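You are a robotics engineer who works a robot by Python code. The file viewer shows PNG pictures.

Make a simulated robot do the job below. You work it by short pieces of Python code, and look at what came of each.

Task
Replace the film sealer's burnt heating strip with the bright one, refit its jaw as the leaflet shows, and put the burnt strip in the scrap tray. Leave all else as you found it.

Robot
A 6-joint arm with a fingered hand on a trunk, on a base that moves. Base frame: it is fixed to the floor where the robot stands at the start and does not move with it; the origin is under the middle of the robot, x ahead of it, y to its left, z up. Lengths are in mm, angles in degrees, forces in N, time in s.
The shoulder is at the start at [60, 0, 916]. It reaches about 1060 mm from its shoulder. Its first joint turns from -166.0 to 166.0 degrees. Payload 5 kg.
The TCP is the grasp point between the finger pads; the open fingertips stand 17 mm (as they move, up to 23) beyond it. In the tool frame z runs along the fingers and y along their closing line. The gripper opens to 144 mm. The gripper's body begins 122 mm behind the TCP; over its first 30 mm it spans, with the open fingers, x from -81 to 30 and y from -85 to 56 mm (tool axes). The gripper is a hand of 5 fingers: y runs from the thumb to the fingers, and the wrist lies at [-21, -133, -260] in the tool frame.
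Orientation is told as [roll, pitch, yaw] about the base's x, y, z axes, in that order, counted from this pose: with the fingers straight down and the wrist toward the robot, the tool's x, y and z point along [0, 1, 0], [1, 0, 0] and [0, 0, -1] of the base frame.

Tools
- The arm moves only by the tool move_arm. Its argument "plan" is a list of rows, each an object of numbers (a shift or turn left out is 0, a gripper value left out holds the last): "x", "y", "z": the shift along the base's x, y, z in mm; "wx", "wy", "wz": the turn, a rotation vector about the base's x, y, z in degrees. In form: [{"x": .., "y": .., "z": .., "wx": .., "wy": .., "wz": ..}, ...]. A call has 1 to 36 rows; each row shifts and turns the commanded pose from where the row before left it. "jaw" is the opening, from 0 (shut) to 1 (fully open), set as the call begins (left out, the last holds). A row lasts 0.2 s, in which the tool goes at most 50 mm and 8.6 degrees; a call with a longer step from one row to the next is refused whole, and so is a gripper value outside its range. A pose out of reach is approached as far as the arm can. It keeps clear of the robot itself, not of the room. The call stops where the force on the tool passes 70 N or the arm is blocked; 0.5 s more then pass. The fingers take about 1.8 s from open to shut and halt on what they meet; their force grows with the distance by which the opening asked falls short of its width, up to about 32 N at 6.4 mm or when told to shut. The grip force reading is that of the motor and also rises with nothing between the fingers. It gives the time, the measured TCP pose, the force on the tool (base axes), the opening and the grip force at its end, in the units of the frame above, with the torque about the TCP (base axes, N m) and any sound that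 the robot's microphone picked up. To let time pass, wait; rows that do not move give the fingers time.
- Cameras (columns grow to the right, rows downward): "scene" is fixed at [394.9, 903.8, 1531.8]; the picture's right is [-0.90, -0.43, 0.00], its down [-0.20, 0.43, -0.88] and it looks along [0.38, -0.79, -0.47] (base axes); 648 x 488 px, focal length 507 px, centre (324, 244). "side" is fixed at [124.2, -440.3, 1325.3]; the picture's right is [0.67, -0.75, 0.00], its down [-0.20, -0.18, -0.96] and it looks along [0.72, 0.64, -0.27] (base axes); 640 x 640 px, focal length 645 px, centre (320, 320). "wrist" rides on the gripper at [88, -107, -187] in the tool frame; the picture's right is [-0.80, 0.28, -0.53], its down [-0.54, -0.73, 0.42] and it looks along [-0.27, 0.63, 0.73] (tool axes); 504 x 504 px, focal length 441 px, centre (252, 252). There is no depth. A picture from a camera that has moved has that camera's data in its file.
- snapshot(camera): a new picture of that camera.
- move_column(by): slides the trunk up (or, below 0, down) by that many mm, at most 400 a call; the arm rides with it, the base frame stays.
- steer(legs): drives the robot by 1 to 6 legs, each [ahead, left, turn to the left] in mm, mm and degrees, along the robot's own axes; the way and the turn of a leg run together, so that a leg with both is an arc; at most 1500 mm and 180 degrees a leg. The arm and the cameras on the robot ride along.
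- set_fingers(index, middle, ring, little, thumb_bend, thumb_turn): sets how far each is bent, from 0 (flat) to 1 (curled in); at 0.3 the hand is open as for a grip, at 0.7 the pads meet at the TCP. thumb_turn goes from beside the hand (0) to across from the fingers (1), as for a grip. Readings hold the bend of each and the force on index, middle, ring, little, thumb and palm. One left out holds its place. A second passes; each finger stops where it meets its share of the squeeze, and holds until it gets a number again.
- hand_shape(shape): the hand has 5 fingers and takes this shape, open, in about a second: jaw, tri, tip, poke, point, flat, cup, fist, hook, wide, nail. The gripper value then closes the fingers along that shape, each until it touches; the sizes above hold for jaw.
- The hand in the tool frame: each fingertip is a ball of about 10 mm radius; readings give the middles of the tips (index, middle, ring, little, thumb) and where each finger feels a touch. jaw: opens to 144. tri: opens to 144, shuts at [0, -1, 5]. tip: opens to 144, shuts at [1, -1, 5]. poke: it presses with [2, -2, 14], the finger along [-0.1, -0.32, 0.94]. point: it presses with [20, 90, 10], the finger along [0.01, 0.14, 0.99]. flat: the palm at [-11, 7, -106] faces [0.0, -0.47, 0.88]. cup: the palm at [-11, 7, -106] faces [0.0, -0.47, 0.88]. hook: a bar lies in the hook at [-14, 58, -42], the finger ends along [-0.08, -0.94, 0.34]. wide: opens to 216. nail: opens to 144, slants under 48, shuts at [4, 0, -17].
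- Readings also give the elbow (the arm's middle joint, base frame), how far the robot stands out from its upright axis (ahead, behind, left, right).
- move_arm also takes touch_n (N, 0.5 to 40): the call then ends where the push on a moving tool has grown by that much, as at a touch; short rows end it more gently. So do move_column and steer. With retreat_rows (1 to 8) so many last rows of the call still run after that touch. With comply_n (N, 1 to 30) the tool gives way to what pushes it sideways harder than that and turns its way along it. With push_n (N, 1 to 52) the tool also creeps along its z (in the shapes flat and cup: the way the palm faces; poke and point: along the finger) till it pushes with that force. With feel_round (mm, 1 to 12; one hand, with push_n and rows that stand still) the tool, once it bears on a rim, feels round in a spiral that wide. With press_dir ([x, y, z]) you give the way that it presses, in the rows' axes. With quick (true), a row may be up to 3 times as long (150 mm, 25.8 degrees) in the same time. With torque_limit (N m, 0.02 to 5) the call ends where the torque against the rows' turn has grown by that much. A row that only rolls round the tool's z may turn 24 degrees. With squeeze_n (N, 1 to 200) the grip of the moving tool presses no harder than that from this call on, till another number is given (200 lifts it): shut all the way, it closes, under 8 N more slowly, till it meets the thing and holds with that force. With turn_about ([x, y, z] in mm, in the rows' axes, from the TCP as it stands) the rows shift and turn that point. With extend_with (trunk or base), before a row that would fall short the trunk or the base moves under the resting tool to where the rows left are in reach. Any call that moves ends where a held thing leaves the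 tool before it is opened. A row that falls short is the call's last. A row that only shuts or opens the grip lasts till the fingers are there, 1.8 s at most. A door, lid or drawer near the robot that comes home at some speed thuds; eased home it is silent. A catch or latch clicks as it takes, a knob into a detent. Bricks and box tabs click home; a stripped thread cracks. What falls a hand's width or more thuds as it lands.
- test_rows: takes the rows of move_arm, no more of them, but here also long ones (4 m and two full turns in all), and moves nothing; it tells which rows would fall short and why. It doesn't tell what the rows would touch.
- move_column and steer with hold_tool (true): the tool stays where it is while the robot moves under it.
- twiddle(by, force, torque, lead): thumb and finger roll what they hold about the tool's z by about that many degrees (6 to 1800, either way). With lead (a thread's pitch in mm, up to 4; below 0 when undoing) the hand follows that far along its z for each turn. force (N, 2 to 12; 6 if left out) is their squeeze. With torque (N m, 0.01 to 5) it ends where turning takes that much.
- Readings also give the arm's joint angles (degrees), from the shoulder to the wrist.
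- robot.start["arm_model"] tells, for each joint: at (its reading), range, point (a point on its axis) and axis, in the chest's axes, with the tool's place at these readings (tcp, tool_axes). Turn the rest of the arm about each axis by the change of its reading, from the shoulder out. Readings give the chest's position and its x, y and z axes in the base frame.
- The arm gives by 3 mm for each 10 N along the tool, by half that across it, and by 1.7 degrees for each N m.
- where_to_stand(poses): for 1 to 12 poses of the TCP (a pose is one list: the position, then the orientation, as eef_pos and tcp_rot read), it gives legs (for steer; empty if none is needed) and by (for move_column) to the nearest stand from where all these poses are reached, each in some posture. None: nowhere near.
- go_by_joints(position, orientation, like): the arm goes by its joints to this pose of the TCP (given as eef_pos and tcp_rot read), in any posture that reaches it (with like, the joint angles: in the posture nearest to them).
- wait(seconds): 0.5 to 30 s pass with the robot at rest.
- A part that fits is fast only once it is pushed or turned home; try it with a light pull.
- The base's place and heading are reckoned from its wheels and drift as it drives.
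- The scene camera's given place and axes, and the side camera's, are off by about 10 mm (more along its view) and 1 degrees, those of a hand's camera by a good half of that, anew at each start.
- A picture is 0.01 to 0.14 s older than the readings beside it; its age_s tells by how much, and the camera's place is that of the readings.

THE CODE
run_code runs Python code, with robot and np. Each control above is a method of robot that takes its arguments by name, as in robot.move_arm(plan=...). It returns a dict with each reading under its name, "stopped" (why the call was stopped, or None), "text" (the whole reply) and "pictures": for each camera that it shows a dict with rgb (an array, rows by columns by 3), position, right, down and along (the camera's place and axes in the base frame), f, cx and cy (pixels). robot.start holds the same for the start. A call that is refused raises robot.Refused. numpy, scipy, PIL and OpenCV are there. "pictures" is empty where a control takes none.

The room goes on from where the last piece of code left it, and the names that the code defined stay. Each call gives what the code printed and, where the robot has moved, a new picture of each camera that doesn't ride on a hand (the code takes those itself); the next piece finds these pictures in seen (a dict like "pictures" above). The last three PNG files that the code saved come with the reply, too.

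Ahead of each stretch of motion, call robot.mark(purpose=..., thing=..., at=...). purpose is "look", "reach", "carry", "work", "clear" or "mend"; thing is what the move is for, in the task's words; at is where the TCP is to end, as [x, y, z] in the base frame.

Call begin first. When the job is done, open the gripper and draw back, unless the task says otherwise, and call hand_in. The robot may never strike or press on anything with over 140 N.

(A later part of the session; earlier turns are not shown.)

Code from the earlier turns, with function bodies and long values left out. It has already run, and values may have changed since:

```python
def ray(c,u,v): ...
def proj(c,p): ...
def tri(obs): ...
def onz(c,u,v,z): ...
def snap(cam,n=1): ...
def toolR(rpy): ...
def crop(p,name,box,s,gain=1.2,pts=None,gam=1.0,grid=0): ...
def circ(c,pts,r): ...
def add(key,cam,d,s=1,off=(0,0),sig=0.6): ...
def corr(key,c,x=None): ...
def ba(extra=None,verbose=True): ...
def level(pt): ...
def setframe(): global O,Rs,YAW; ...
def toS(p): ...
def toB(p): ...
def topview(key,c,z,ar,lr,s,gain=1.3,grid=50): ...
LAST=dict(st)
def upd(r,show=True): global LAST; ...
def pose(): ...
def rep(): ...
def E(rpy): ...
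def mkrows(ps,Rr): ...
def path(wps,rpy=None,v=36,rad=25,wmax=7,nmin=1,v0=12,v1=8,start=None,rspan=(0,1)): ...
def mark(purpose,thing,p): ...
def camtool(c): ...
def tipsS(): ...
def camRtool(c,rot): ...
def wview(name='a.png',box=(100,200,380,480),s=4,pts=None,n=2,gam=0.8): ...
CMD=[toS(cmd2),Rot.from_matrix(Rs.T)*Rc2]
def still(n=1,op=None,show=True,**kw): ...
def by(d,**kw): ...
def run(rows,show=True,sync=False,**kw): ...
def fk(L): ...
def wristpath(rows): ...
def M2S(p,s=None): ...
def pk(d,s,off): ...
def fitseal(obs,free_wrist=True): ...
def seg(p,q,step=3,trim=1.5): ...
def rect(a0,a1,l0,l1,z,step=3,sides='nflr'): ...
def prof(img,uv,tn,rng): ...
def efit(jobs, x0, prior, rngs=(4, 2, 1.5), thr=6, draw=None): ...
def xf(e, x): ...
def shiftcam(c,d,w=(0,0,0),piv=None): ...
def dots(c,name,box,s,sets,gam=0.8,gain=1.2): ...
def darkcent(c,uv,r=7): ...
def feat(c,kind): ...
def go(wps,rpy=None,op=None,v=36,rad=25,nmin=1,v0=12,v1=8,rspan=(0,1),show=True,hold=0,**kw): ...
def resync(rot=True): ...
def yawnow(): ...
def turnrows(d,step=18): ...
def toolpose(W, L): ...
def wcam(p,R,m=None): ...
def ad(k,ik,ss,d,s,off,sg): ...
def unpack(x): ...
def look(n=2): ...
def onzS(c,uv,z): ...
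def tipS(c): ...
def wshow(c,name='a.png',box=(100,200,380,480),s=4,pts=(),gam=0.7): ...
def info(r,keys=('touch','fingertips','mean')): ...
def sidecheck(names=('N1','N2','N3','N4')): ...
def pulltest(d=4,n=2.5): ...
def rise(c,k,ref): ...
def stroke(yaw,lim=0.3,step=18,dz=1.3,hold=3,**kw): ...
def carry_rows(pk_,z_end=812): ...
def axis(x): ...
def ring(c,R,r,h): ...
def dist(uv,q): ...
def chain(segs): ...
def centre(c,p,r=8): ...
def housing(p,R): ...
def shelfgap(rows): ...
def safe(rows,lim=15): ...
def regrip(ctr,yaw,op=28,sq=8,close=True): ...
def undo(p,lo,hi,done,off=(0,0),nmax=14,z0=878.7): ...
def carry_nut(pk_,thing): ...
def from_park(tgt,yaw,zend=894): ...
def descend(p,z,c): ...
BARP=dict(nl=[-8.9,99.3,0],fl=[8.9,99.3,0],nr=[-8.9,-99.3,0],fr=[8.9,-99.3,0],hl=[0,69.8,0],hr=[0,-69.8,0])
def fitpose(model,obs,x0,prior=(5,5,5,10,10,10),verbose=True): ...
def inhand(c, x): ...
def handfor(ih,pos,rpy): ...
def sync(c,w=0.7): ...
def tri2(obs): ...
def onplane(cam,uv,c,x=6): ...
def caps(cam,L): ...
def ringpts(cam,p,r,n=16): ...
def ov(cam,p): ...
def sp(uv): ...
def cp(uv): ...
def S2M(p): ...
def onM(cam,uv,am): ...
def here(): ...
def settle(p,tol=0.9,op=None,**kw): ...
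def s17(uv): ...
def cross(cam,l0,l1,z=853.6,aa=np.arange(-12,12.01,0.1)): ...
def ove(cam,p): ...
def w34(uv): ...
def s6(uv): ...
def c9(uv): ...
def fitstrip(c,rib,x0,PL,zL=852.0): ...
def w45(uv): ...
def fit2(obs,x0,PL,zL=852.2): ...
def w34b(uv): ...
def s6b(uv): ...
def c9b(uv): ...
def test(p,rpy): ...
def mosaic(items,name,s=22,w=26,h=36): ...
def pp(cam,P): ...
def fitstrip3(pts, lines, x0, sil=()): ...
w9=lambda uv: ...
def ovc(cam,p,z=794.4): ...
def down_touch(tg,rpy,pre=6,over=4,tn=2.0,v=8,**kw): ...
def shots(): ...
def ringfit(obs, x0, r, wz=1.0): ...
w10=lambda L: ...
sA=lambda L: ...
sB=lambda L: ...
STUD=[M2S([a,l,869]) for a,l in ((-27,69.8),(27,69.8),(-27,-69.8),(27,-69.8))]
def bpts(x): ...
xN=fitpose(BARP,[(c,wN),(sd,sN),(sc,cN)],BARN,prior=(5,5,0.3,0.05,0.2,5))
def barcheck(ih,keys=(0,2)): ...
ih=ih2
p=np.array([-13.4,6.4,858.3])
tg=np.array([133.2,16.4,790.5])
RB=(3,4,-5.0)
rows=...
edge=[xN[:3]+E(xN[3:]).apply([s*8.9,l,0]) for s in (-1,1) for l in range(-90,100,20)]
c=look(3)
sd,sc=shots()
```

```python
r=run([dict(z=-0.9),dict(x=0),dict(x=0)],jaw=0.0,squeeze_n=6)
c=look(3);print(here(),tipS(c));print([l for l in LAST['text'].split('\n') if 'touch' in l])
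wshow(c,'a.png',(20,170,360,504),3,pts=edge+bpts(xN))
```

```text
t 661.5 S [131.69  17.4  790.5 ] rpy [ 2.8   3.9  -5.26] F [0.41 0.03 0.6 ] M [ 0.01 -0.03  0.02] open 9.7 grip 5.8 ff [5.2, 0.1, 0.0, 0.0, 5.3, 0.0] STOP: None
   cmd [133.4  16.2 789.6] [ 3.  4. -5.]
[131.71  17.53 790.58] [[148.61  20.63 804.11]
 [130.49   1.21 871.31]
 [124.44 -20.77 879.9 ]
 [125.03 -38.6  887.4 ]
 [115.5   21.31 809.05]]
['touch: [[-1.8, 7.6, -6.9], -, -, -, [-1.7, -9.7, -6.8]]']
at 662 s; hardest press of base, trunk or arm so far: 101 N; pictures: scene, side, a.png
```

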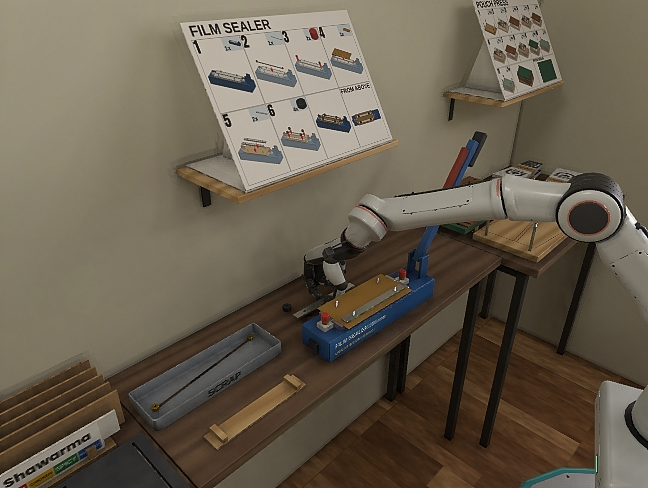

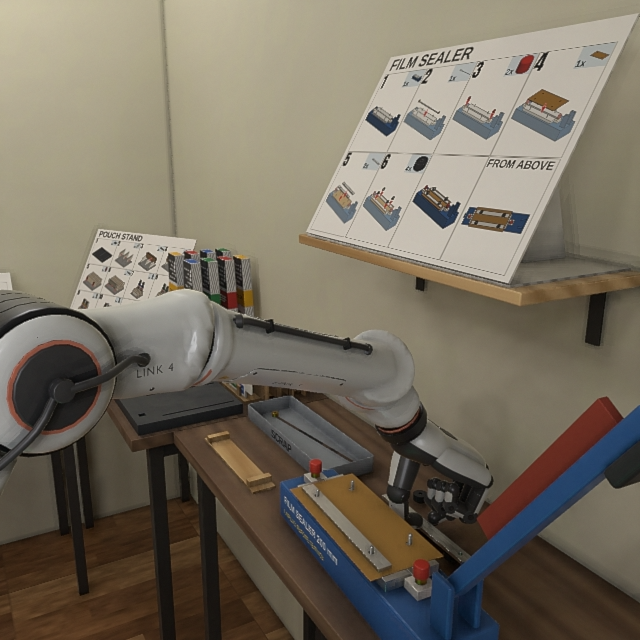

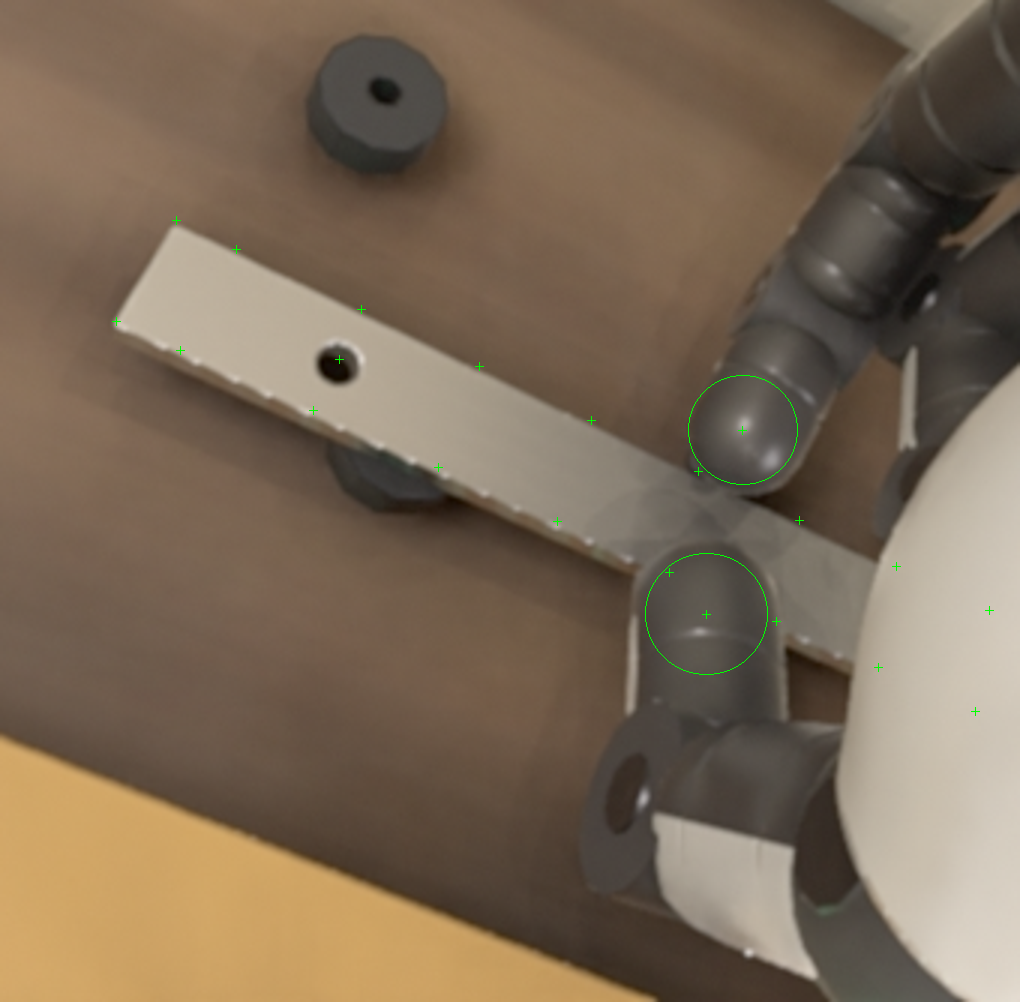

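```python
mark('carry','rear clamp bar',[39,4.4,850])
rows=chain([([[133.2,16.2,802]],None,dict(v=6,v0=3,v1=20)),([[133,16,852],[108,12,885],[39,4.4,884],[39,4.4,870]],(3,3,-6.6),dict(v=24,rad=18,v0=10,v1=5,rspan=(0.3,0.9)))])
print(len(rows),shelfgap(rows).min())
r=run(safe(rows),squeeze_n=9)
c=look(3);sd,sc=shots();print(here(),tipS(c));print([l for l in LAST['text'].split('\n') if 'touch' in l])
xs=np.r_[c['tcp']+[-1.4,-2.3,9.3],0,0,-2.9]
pts=bpts(xs)
wshow(c,'a.png',(40,190,360,440),3.2,pts=pts)
crop(sd,'b.png',(320,450,440,570),8,gam=0.8,pts=[proj(sd,toB(p)) for p in pts]);crop(sc,'c.png',(310,255,405,320),11,gam=0.8,pts=[proj(sc,toB(p)) for p in pts])
```

```text
13 18.52514550008234
t 664.5 S [ 37.41   5.42 870.6 ] rpy [ 2.9   2.8  -6.76] F [ 0.48 -0.47  0.6 ] M [-0.03  0.01  0.02] open 9.2 grip 8.8 ff [8.3, 0.0, 0.0, 0.0, 8.3, 0.0] STOP: None
   cmd [ 39.    4.4 870. ] [ 3.   3.  -6.6]
[ 37.52   5.89 870.74] [[ 53.83   7.5  885.48]
 [ 36.72 -10.01 953.12]
 [ 31.43 -32.67 963.11]
 [ 28.74 -50.42 969.35]
 [ 20.97  12.   888.98]]
['touch: [[-1.5, 8.5, -6.9], -, -, -, [-1.9, -10.2, -5.4]]']
at 665 s; hardest press of base, trunk or arm so far: 101 N; pictures: scene, side, a.png, b.png, c.png
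```

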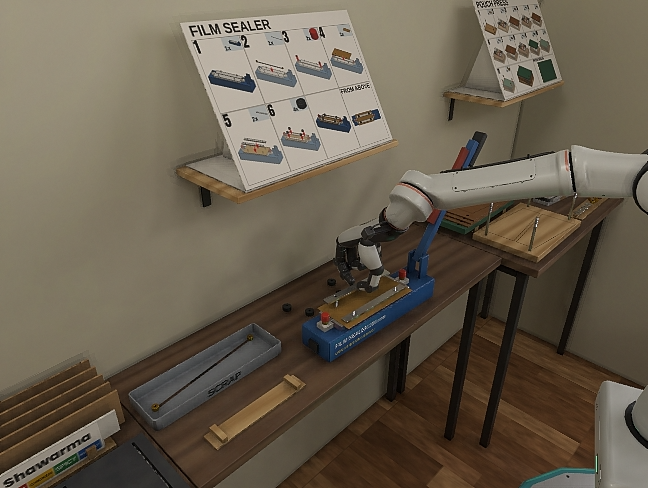

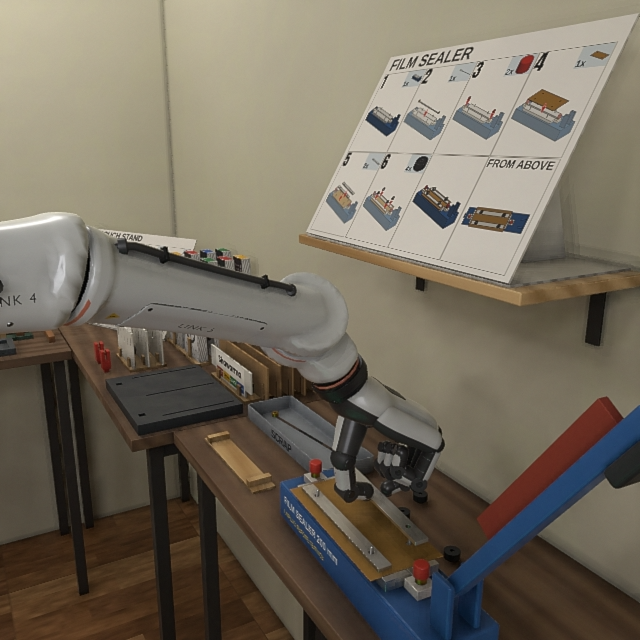

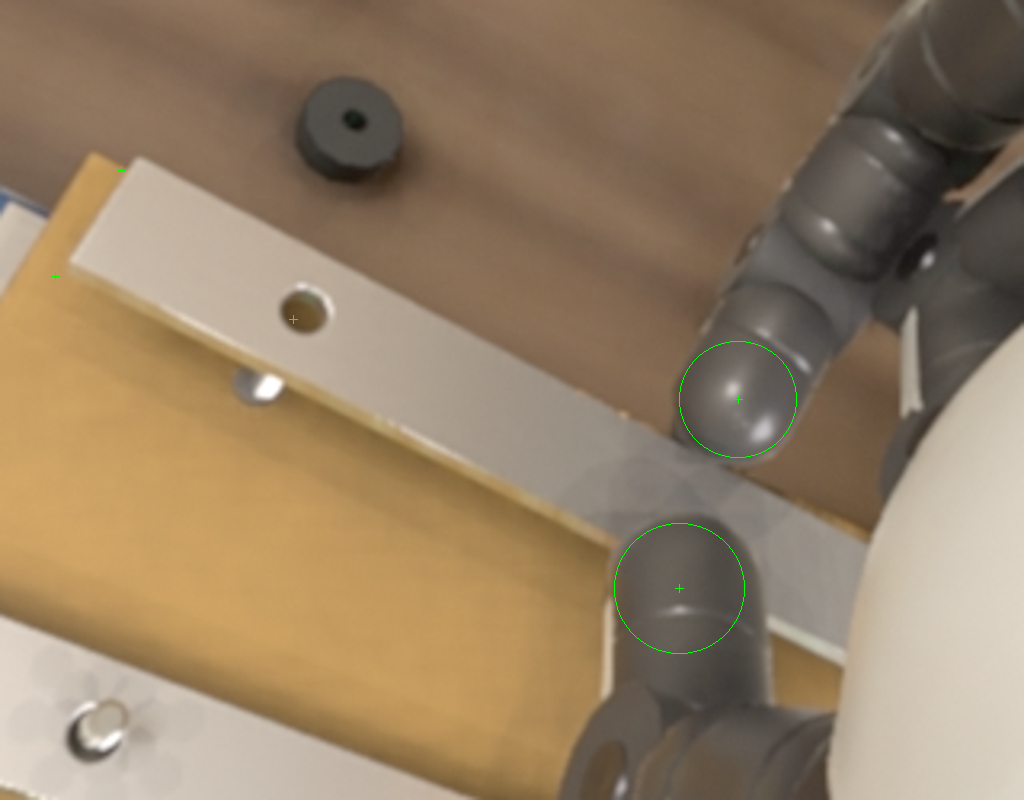

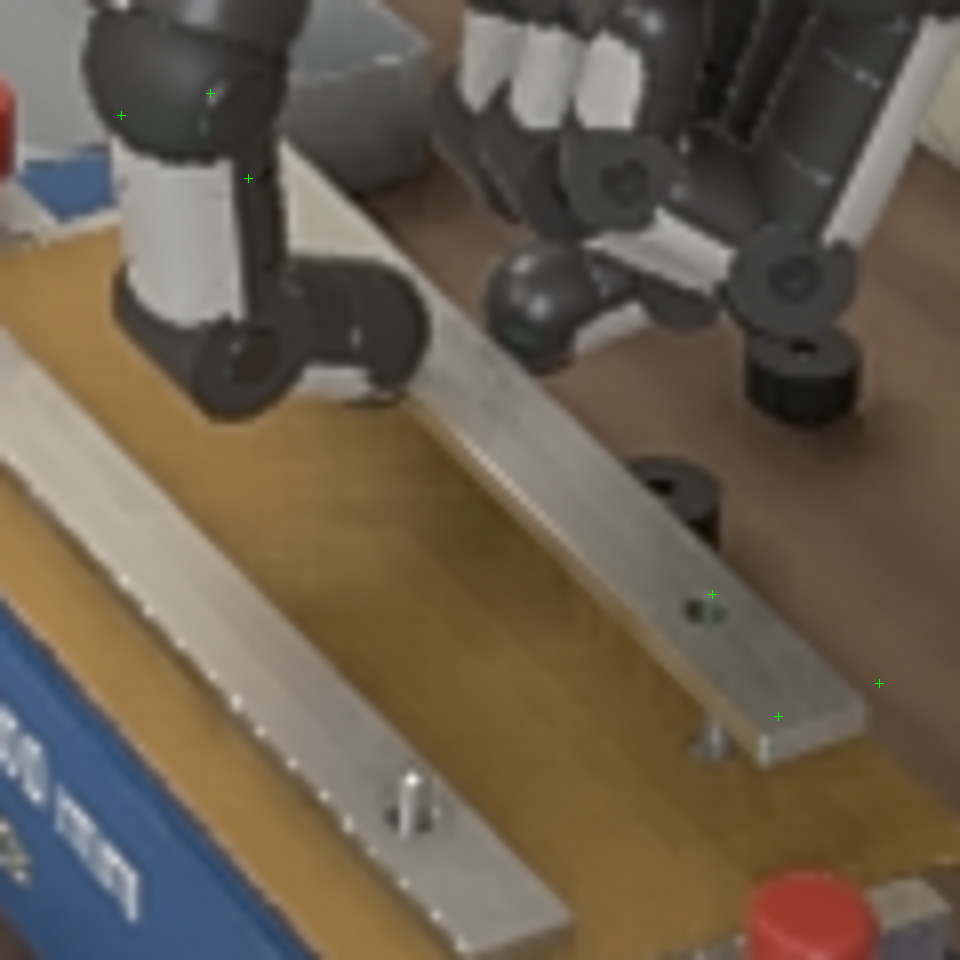

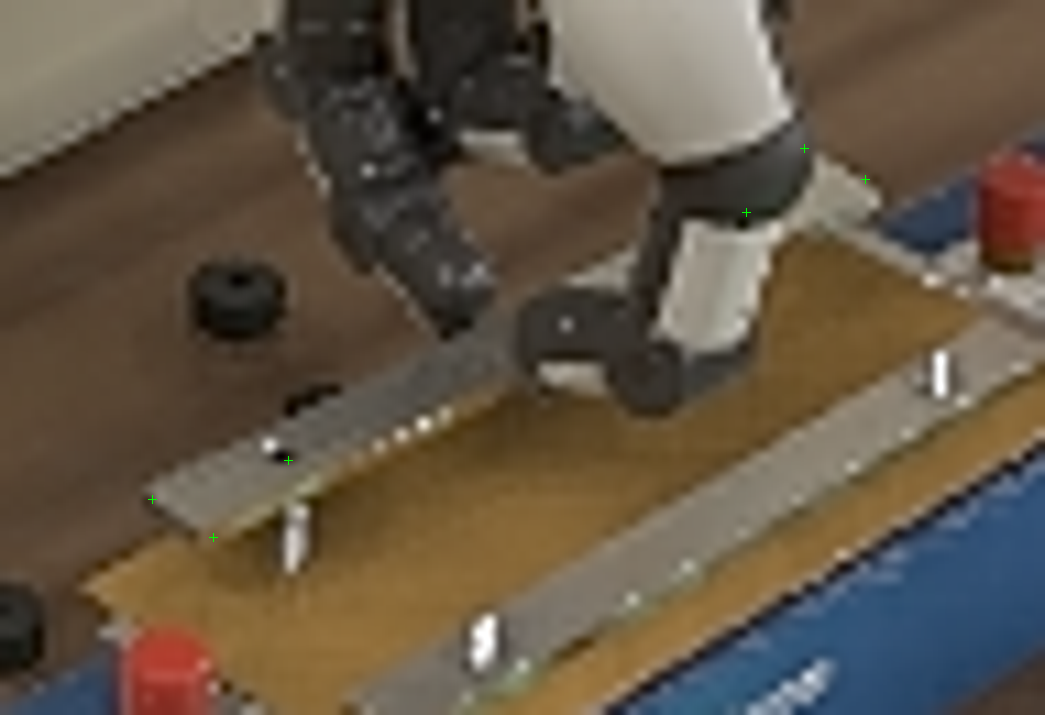

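```python
w=pk(dict(fl=(139,154),nl=(68,262),hl=(307,309)),3.2,np.array([40,190]))
s_=pk(dict(hr=(704,611),fr=(866,703),nr=(764,737)),8,np.array([320,450]))
c_=pk(dict(fl=(146,492),nl=(206,526),nr=(884,196),hl=(277,452)),11,np.array([310,255]))
xb=fitpose(BARP,[(c,w),(sd,s_),(sc,c_)],xs,prior=(5,5,2,5,5,5))
ih=inhand(c,xb);print(ih[0],ih[1].as_euler('xyz',degrees=True))
ctr=M2S([27,0,859.3]);print(ctr,handfor(ih,ctr,(0,0,-2.91)))
print(np.array(bpts(xb))[4:],STUD[1],STUD[3])
print('N2 foot',onzS(c,np.array([40+265/3.2,190+385/3.2]),854.3),'N1 at bar top',onzS(c,np.array([40+98/3.2,190+731/3.2]),859.3),'tip',onzS(c,np.array([40+111/3.2,190+716/3.2]),868))
CN_N1=onzS(c,np.array([40+354/3.2,190+119/3.2]),794.7);print(CN_N1)
SD_NUTS,SC_NUTS=sd,sc
```

```text
pose [ 36.06   3.37 879.74   0.98  -3.17  -4.48] res [-0.1  0.2  0.6 -0.5 -0.7  0.2 -0.1 -0.1  0.1 -0.2 -0.1  0.2  0.2 -0.7  0.1  0.2 -0.8 -0.2  0.7  0.1]
[-1.66 -2.72  8.93] [-2.04 -5.91  2.57]
[ 37.6    2.13 859.3 ] (array([ 38.6 ,   5.04, 850.34]), array([ 1.78,  5.99, -5.28]))
[[ 41.44  72.95 880.94]
 [ 30.68 -66.22 878.54]] [ 41.14  71.84 869.  ] [ 34.06 -67.58 869.  ]
N2 foot [ 39.88  71.49 854.3 ] N1 at bar top [-13.87  74.43 859.3 ] tip [-13.14  74.41 868.  ]
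[129.14  70.53 794.7 ]
at 665 s; hardest press of base, trunk or arm so far: 101 N; pictures: none, as the robot has not moved
```

```python
RB=(1.9,4.3,-5.1);BIAS=np.array([1.0,-0.7,0])
tb=np.array([37.3,2.0,859.3])-E(RB).apply(ih[0]);print(tb)
r=go([tb+BIAS+[0,0,16.3]],RB,v=2,v0=2,v1=1.5,nmin=3)
c,sd,sc,xs=barcheck(ih,(1,3))
```

```text
[ 38.55   4.91 850.37]
t 665.4 S [ 37.98   5.61 867.9 ] rpy [ 2.    4.5  -5.06] F [-0.6   0.22 -0.3 ] M [-0.08 -0.02  0.01] open 9.4 grip 8.8 ff [8.5, 0.0, 0.0, 0.0, 8.4, 0.0] STOP: None
   cmd [ 39.55   4.21 866.67] [ 1.9  4.3 -5.1]
here [ 38.08   5.72 867.7 ] bar [ 36.96   2.89 876.42   0.17  -1.56  -2.69] 
holes [[ 40.23  72.62 876.63]
 [ 33.69 -66.83 876.21]] 
studs [ 41.14  71.84 869.  ] [ 34.06 -67.58 869.  ]
box 395 512
box 395 512
at 665 s; hardest press of base, trunk or arm so far: 101 N; pictures: scene, side, a.png, b.png
```

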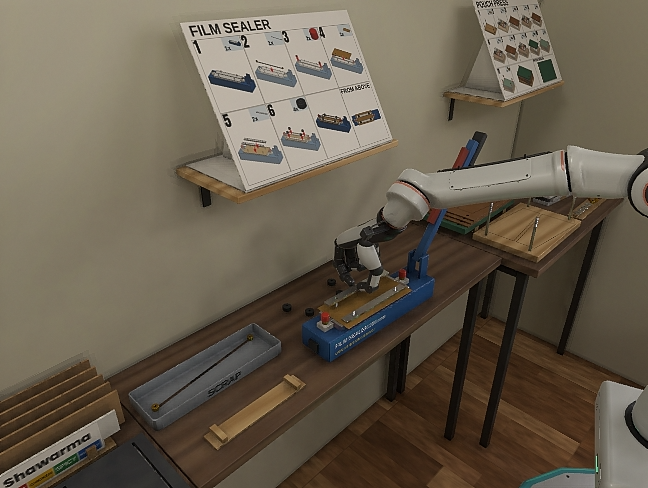

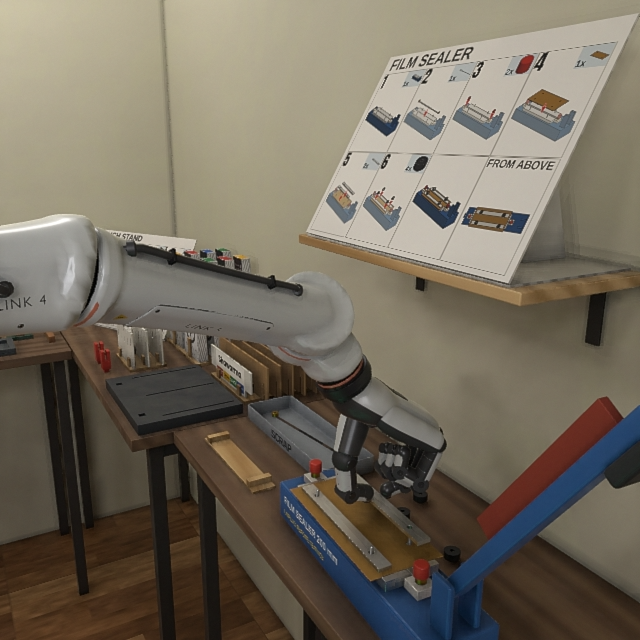

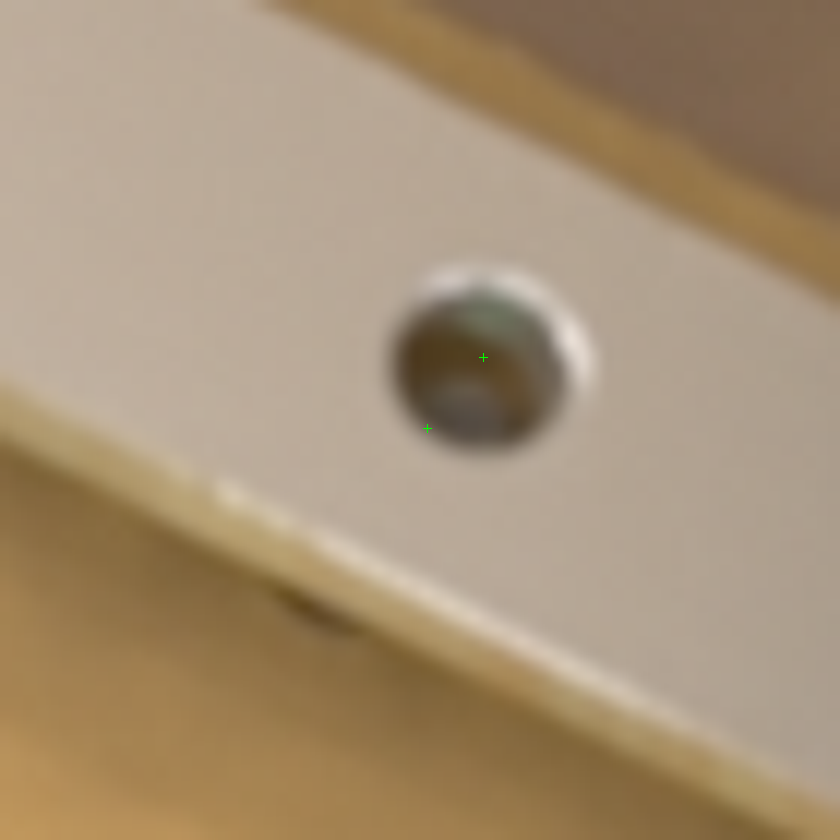

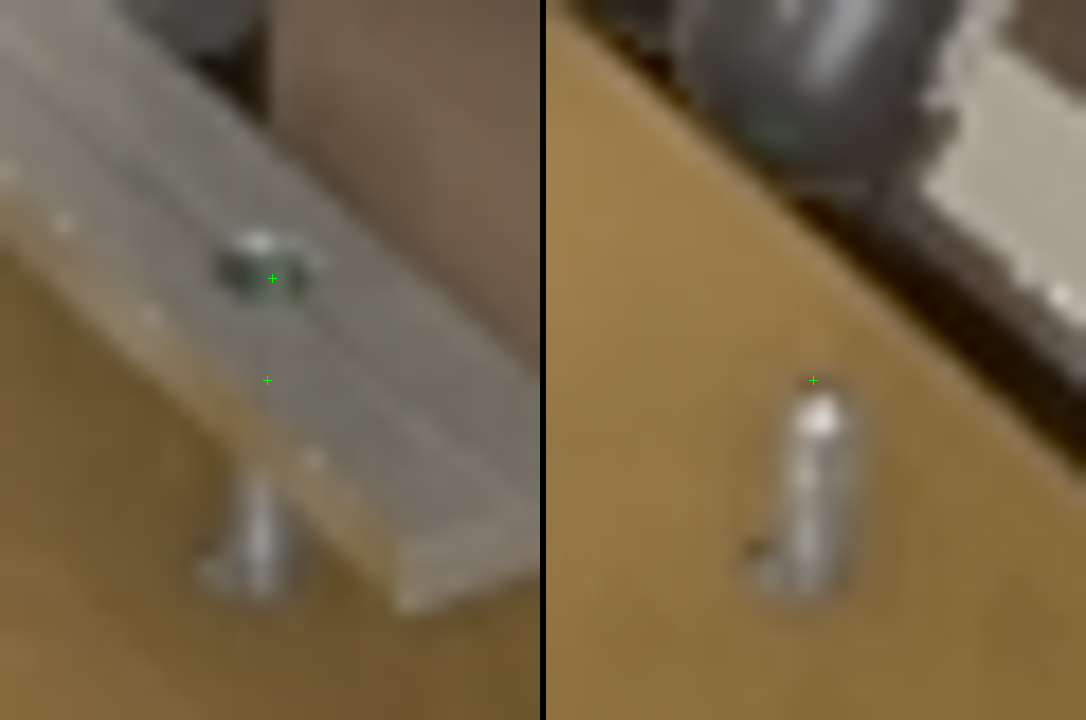

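```python
p=CMD[0]+[1.1,-0.7,-0.6]
rows=chain([([p],RB,dict(v=1,v0=1,v1=1,nmin=2)),([p-[0,0,6]],RB,dict(v=1,v0=1,v1=1.5)),([[p[0],p[1],853]],RB,dict(v=2.5,v0=2,v1=2)),([[p[0],p[1],847]],RB,dict(v=1.2,v0=1.2,v1=1.2))])
r=run(safe(rows),touch_n=4)
print([l for l in LAST['text'].split('\n') if 'touch' in l])
c,sd,sc,xs=barcheck(ih,(1,3))
crop(sc,'c.png',(310,255,415,335),10,gam=0.8)
```

```text
t 668.4 S [ 39.88   4.68 859.3 ] rpy [ 2.    4.4  -5.16] F [-0.23  0.66  0.2 ] M [-0.01  0.04  0.01] open 9.7 grip 8.9 ff [8.9, 0.0, 0.0, 0.1, 8.7, 0.0] STOP: stopped in row 12: the force on the tool changed by as much as was asked; the commanded pose now lies on the row's line, as far along as the tool got
   cmd [ 40.65   3.51 859.3 ] [ 1.9  4.3 -5.1]
['touch: [[-2.1, 7.0, -6.8], -, -, -, [-3.0, -10.3, -6.3]]']
here [ 39.65   4.71 859.32] bar [ 38.15   1.8  868.26   0.21  -1.61  -2.79] 
holes [[ 41.55  71.52 868.51]
 [ 34.76 -67.92 868.  ]] 
studs [ 41.14  71.84 869.  ] [ 34.06 -67.58 869.  ]
box 396 518
box 396 518
at 673 s; hardest press of base, trunk or arm so far: 101 N; pictures: scene, side, a.png, b.png, c.png
```

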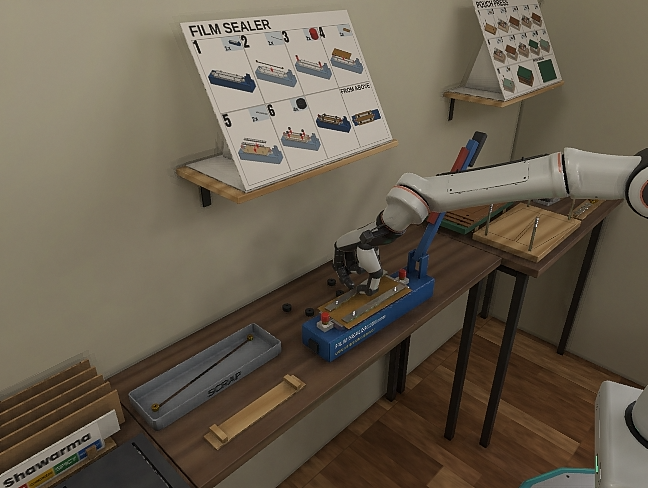

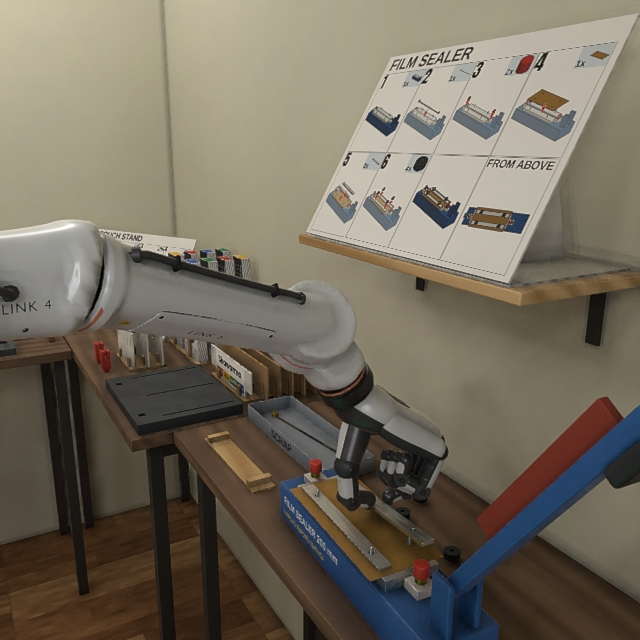

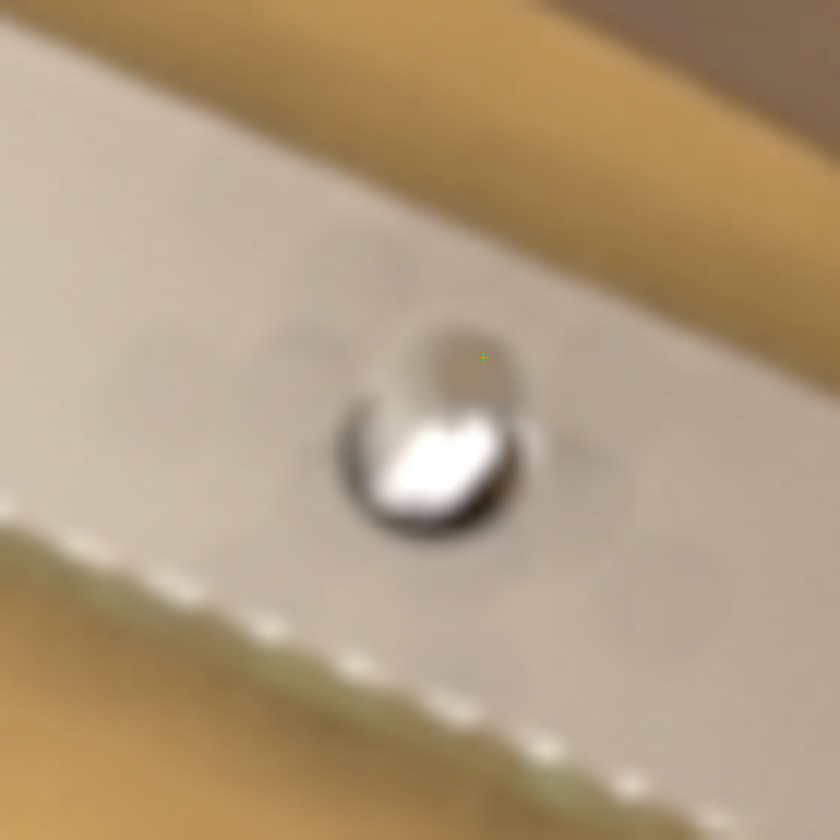

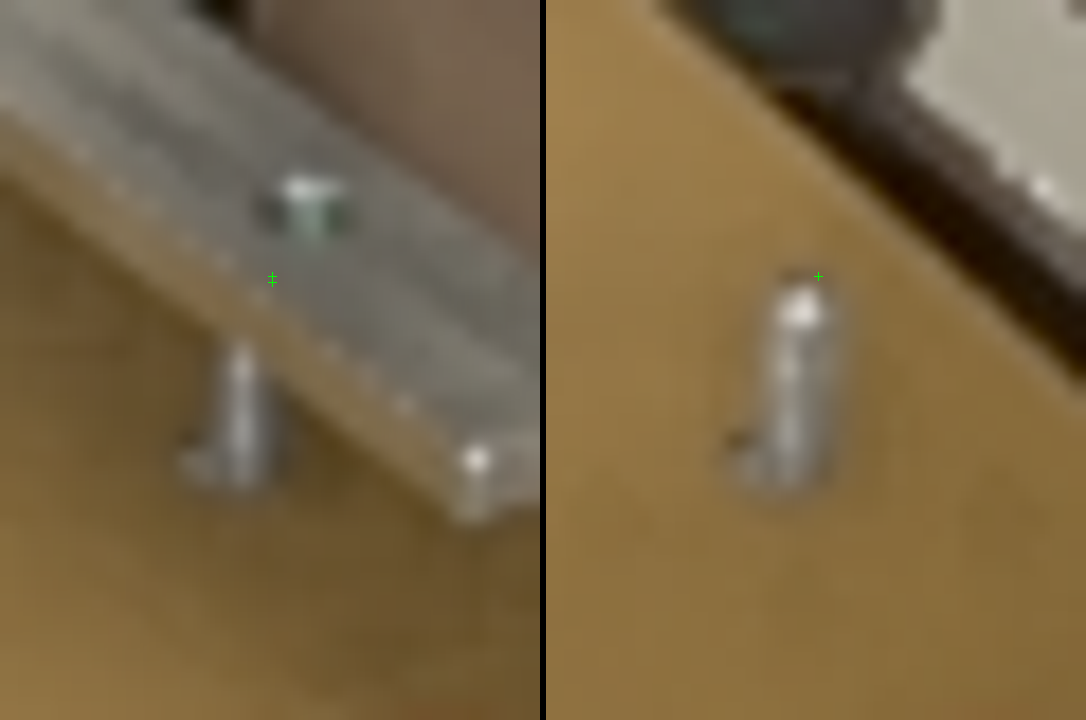

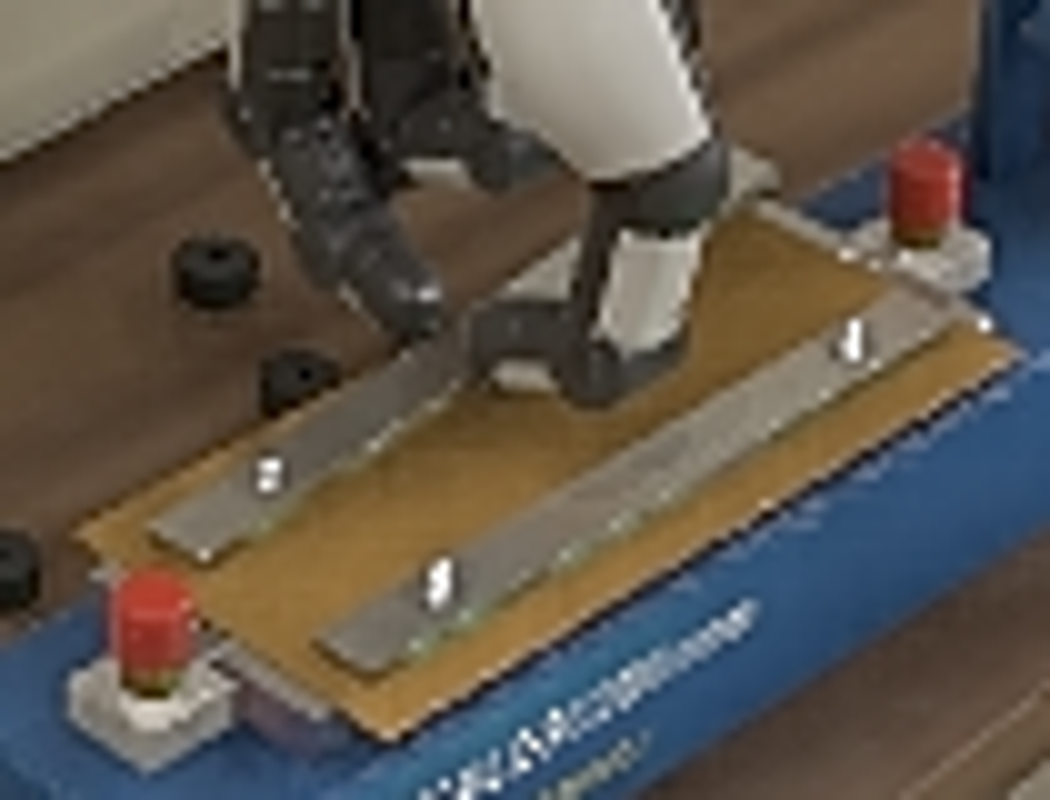

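```python
c=look(3);sd,sc=shots()
crop(sd,'b.png',(370,490,440,560),13,gam=0.8)
wshow(c,'a.png',(40,190,360,440),3.2)
print(here())
```

```text
[ 39.65   4.71 859.32]
at 674 s; hardest press of base, trunk or arm so far: 101 N; pictures: b.png, a.png
```

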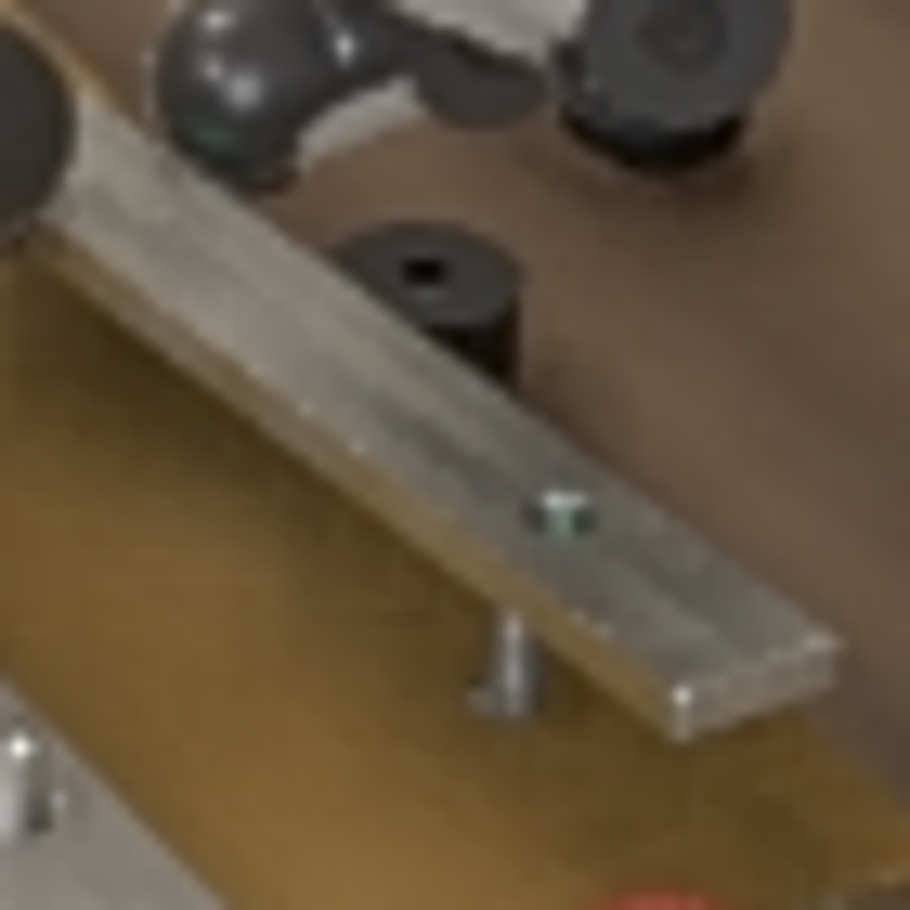

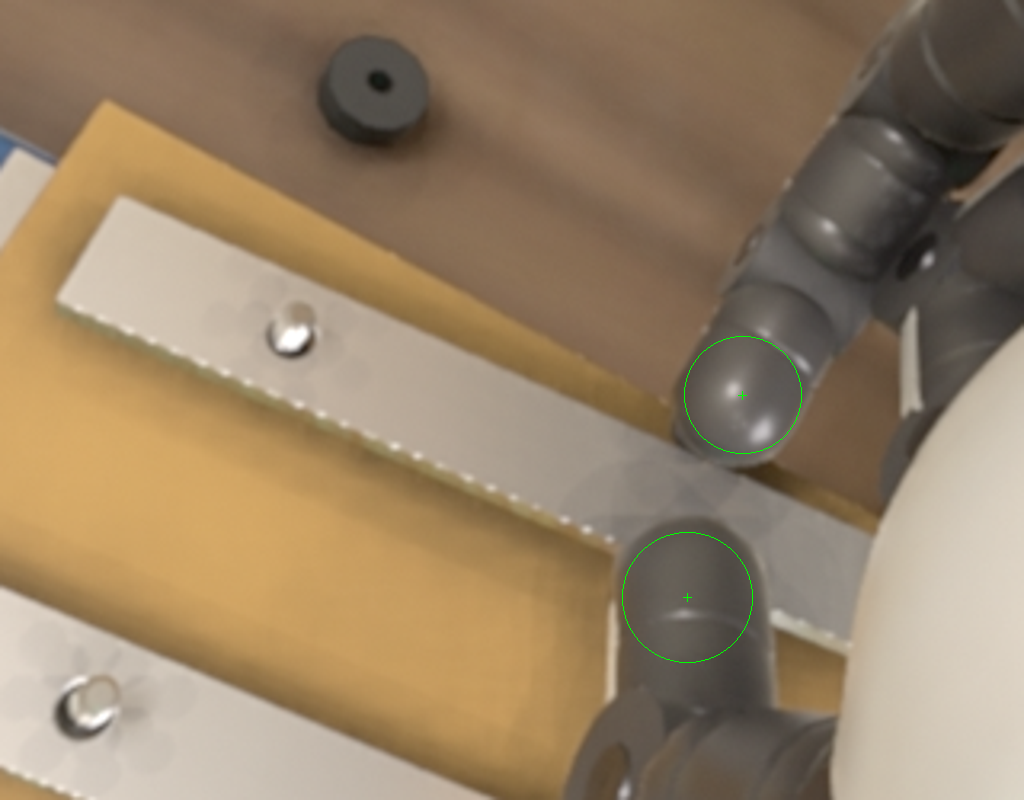

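```python
w=pk(dict(fl=(121,193),nl=(54,300),hl=(292,333)),3.2,np.array([40,190]))
s_=pk(dict(hr=(561,513),fr=(841,641),nr=(680,693)),13,np.array([370,490]))
c_=pk(dict(fl=(143,521),nl=(200,556),nr=(779,170)),10,np.array([310,255]))
xb2=fitpose(BARP,[(c,w),(sd,s_),(sc,c_)],xs,prior=(5,5,1,8,5,5))
ih2=inhand(c,xb2);print(ih2[0],ih2[1].as_euler('xyz',degrees=True))
for l in (69.8,-69.8): print([xb2[:3]+E(xb2[3:]).apply([0,l,z]) for z in (0,-5)])
print('N4 tip by side',onzS(sd,np.array([396+(802-546)/18,518+292/18]),868.0))
```

```text
pose [ 38.53   1.73 867.95  -3.88  -0.26  -0.95] res [-0.3 -0.1  0.8 -0.3 -0.3  0.3 -0.1  0.2 -0.1 -0.4  0.   0.1  0.5  0.   0.5 -0.1 -0.6 -0. ]
[-1.27 -2.77  8.65] [-6.27 -4.48  4.37]
[array([ 39.71,  71.35, 863.22]), array([ 39.73,  71.02, 858.23])]
[array([ 37.35, -67.9 , 872.68]), array([ 37.37, -68.24, 867.69])]
N4 tip by side [ 33.15 -68.21 868.  ]
at 674 s; hardest press of base, trunk or arm so far: 101 N; pictures: none, as the robot has not moved
```

```python
RB=(1.9,4.3,-6.75);ih=ih2
p=np.array([38.8,3.7,860.0])
rows=chain([([p],RB,dict(v=1,v0=1,v1=1,nmin=4)),([p-[0,0,5]],RB,dict(v=1,v0=1,v1=1.5)),([[p[0],p[1],847]],RB,dict(v=1.3,v0=1.3,v1=1.3))])
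r=run(safe(rows),touch_n=4)
print([l for l in LAST['text'].split('\n') if 'touch' in l])
c,sd,sc,xs=barcheck(ih,(1,3))
crop(sc,'c.png',(310,255,415,335),10,gam=0.8)
```

```text
t 676.0 S [ 39.03   4.07 857.4 ] rpy [ 2.    4.5  -6.76] F [ 0.69  0.45 -0.7 ] M [-0.05 -0.01 -0.01] open 9.6 grip 8.8 ff [9.3, 0.1, 0.0, 0.0, 8.1, 0.0] STOP: stopped in row 9: the force on the tool changed by as much as was asked; the commanded pose now lies on the row's line, as far along as the tool got
   cmd [ 38.8   3.7 857.4] [ 1.9   4.3  -6.75]
['touch: [[-2.5, 8.3, -7.4], -, -, -, [-3.1, -10.2, -6.8]]']
here [ 38.66   4.4  857.4 ] bar [ 37.34   1.76 866.02  -4.02  -0.14  -2.55] 
holes [[ 40.46  71.31 861.13]
 [ 34.23 -67.8  870.91]] 
studs [ 41.14  71.84 869.  ] [ 34.06 -67.58 869.  ]
box 395 516
box 395 516
at 676 s; hardest press of base, trunk or arm so far: 101 N; pictures: scene, side, a.png, b.png, c.png
```

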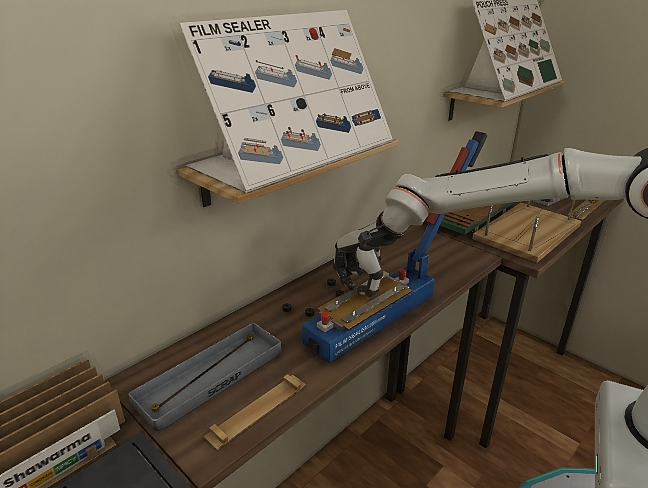

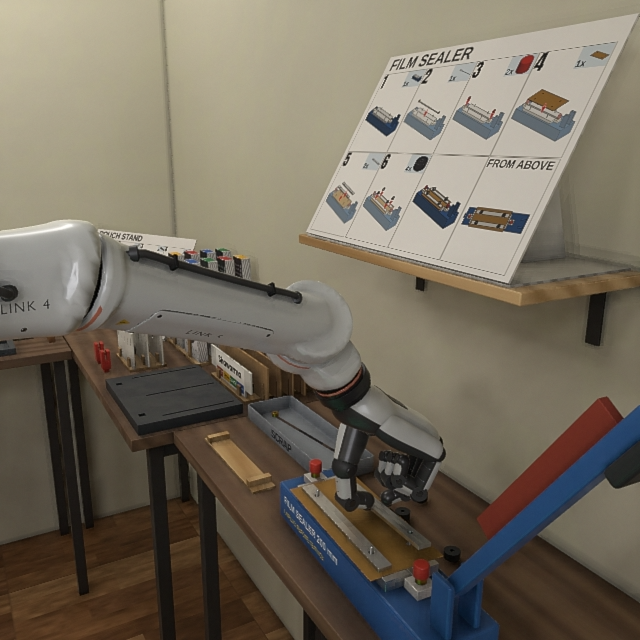

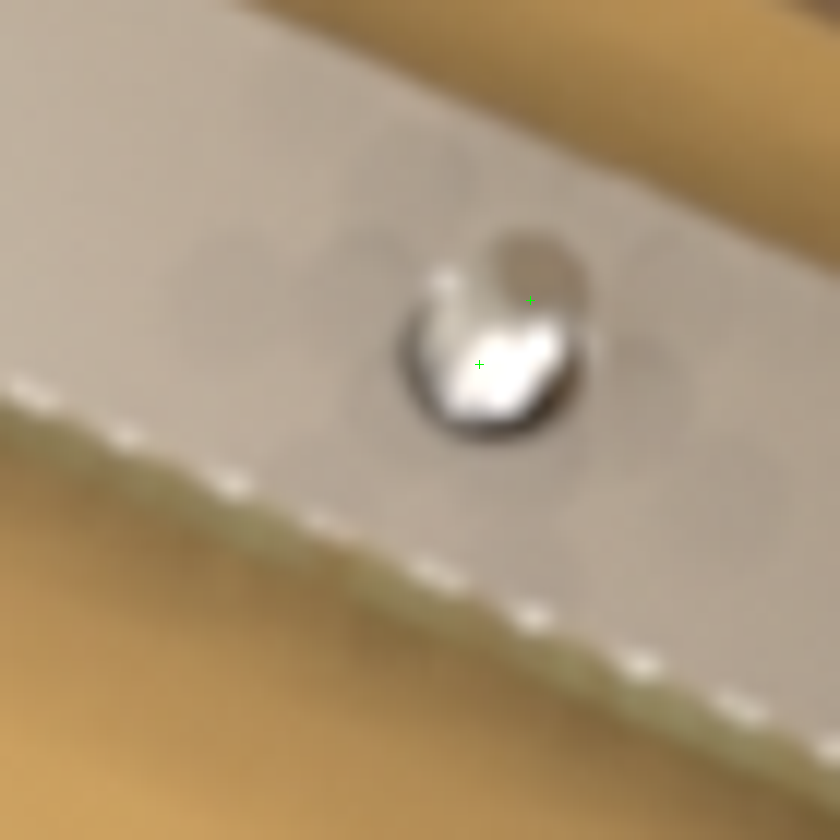

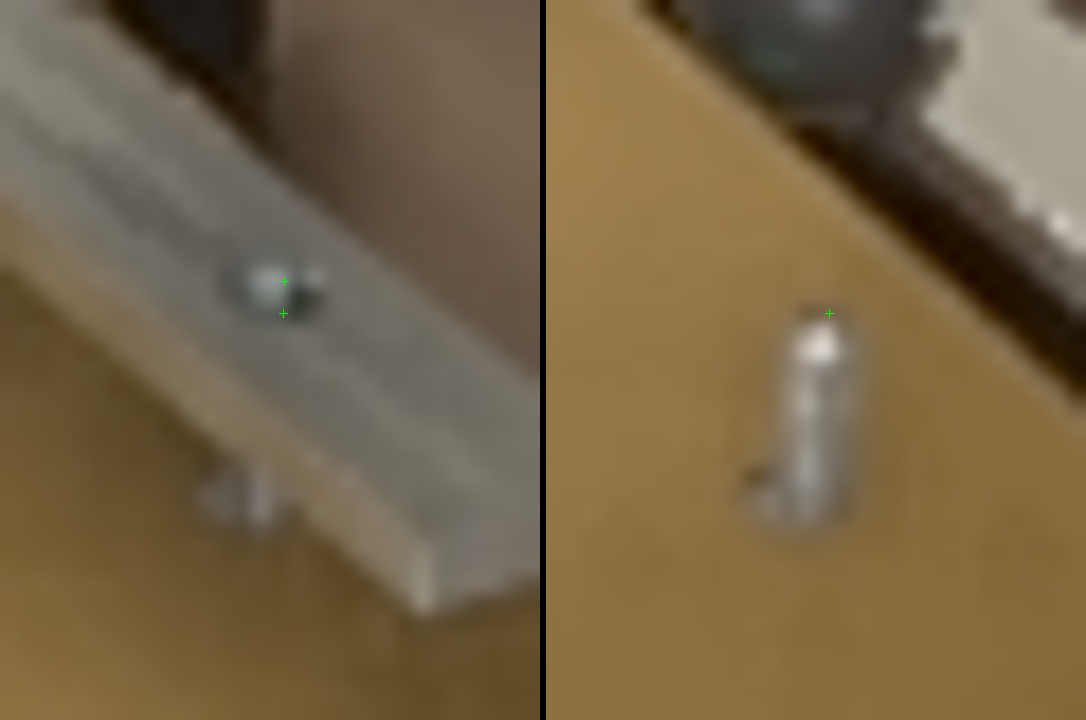

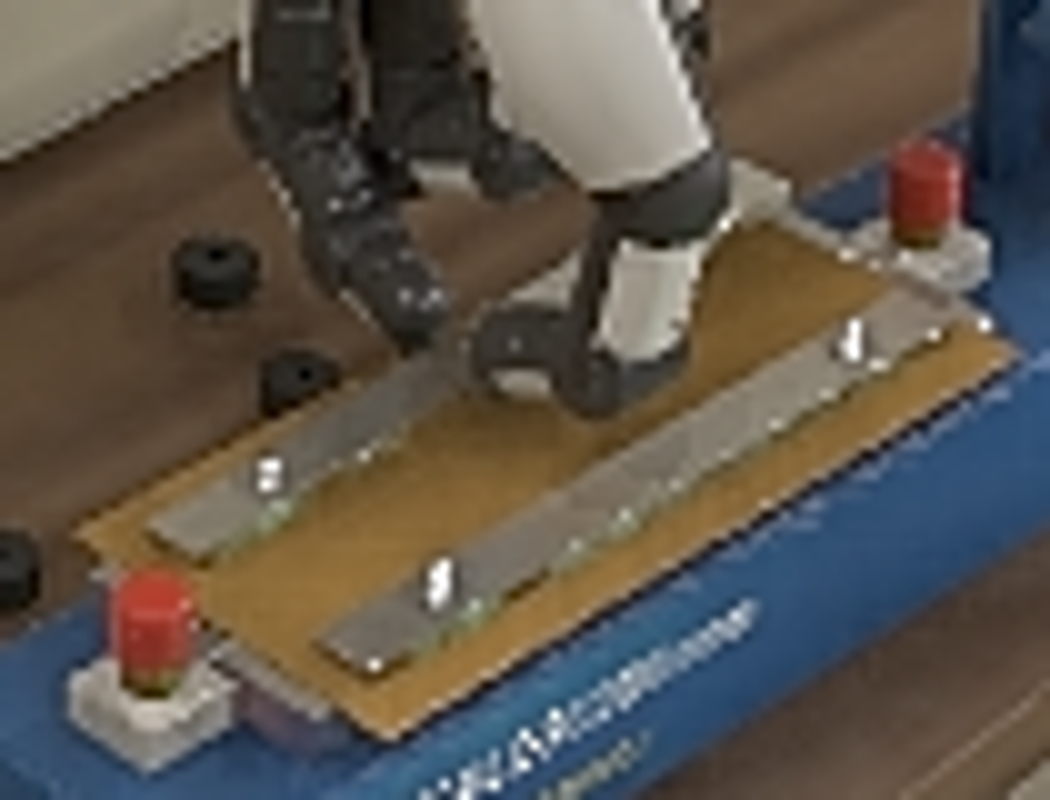

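```python
RB=(3.5,4.3,-6.75)
rows=chain([([[39.0,3.8,853]],RB,dict(v=1.3,v0=1,v1=1.3)),([[39.0,3.8,847]],RB,dict(v=1.2,v0=1.2,v1=1.2))])
r=run(safe(rows),touch_n=6)
print([l for l in LAST['text'].split('\n') if 'touch' in l])
c,sd,sc,xs=barcheck(ih,(1,3))
crop(sd,'b.png',(340,480,450,600),8,gam=0.8)
crop(sc,'c.png',(310,255,415,335),10,gam=0.8)
```

```text
t 678.4 S [ 38.24   4.22 850.4 ] rpy [ 3.4   4.2  -6.66] F [ 0.57 -0.12  0.8 ] M [-0.01 -0.03  0.02] open 9.9 grip 9.1 ff [8.9, 0.0, 0.1, 0.0, 8.8, 0.1] STOP: stopped in row 9: the force on the tool changed by as much as was asked; the commanded pose now lies on the row's line, as far along as the tool got
   cmd [ 39.    3.8 850.4] [ 3.5   4.3  -6.75]
['touch: [[-1.6, 6.6, -7.6], -, -, -, [-3.4, -11.1, -6.1]]']
here [ 38.26   4.48 850.58] bar [ 37.25   1.53 859.23  -2.48  -0.46  -2.56] 
holes [[ 40.38  71.19 856.21]
 [ 34.11 -68.14 862.25]] 
studs [ 41.14  71.84 869.  ] [ 34.06 -67.58 869.  ]
box 395 523
box 395 523
at 683 s; hardest press of base, trunk or arm so far: 101 N; pictures: scene, side, a.png, b.png, c.png
```

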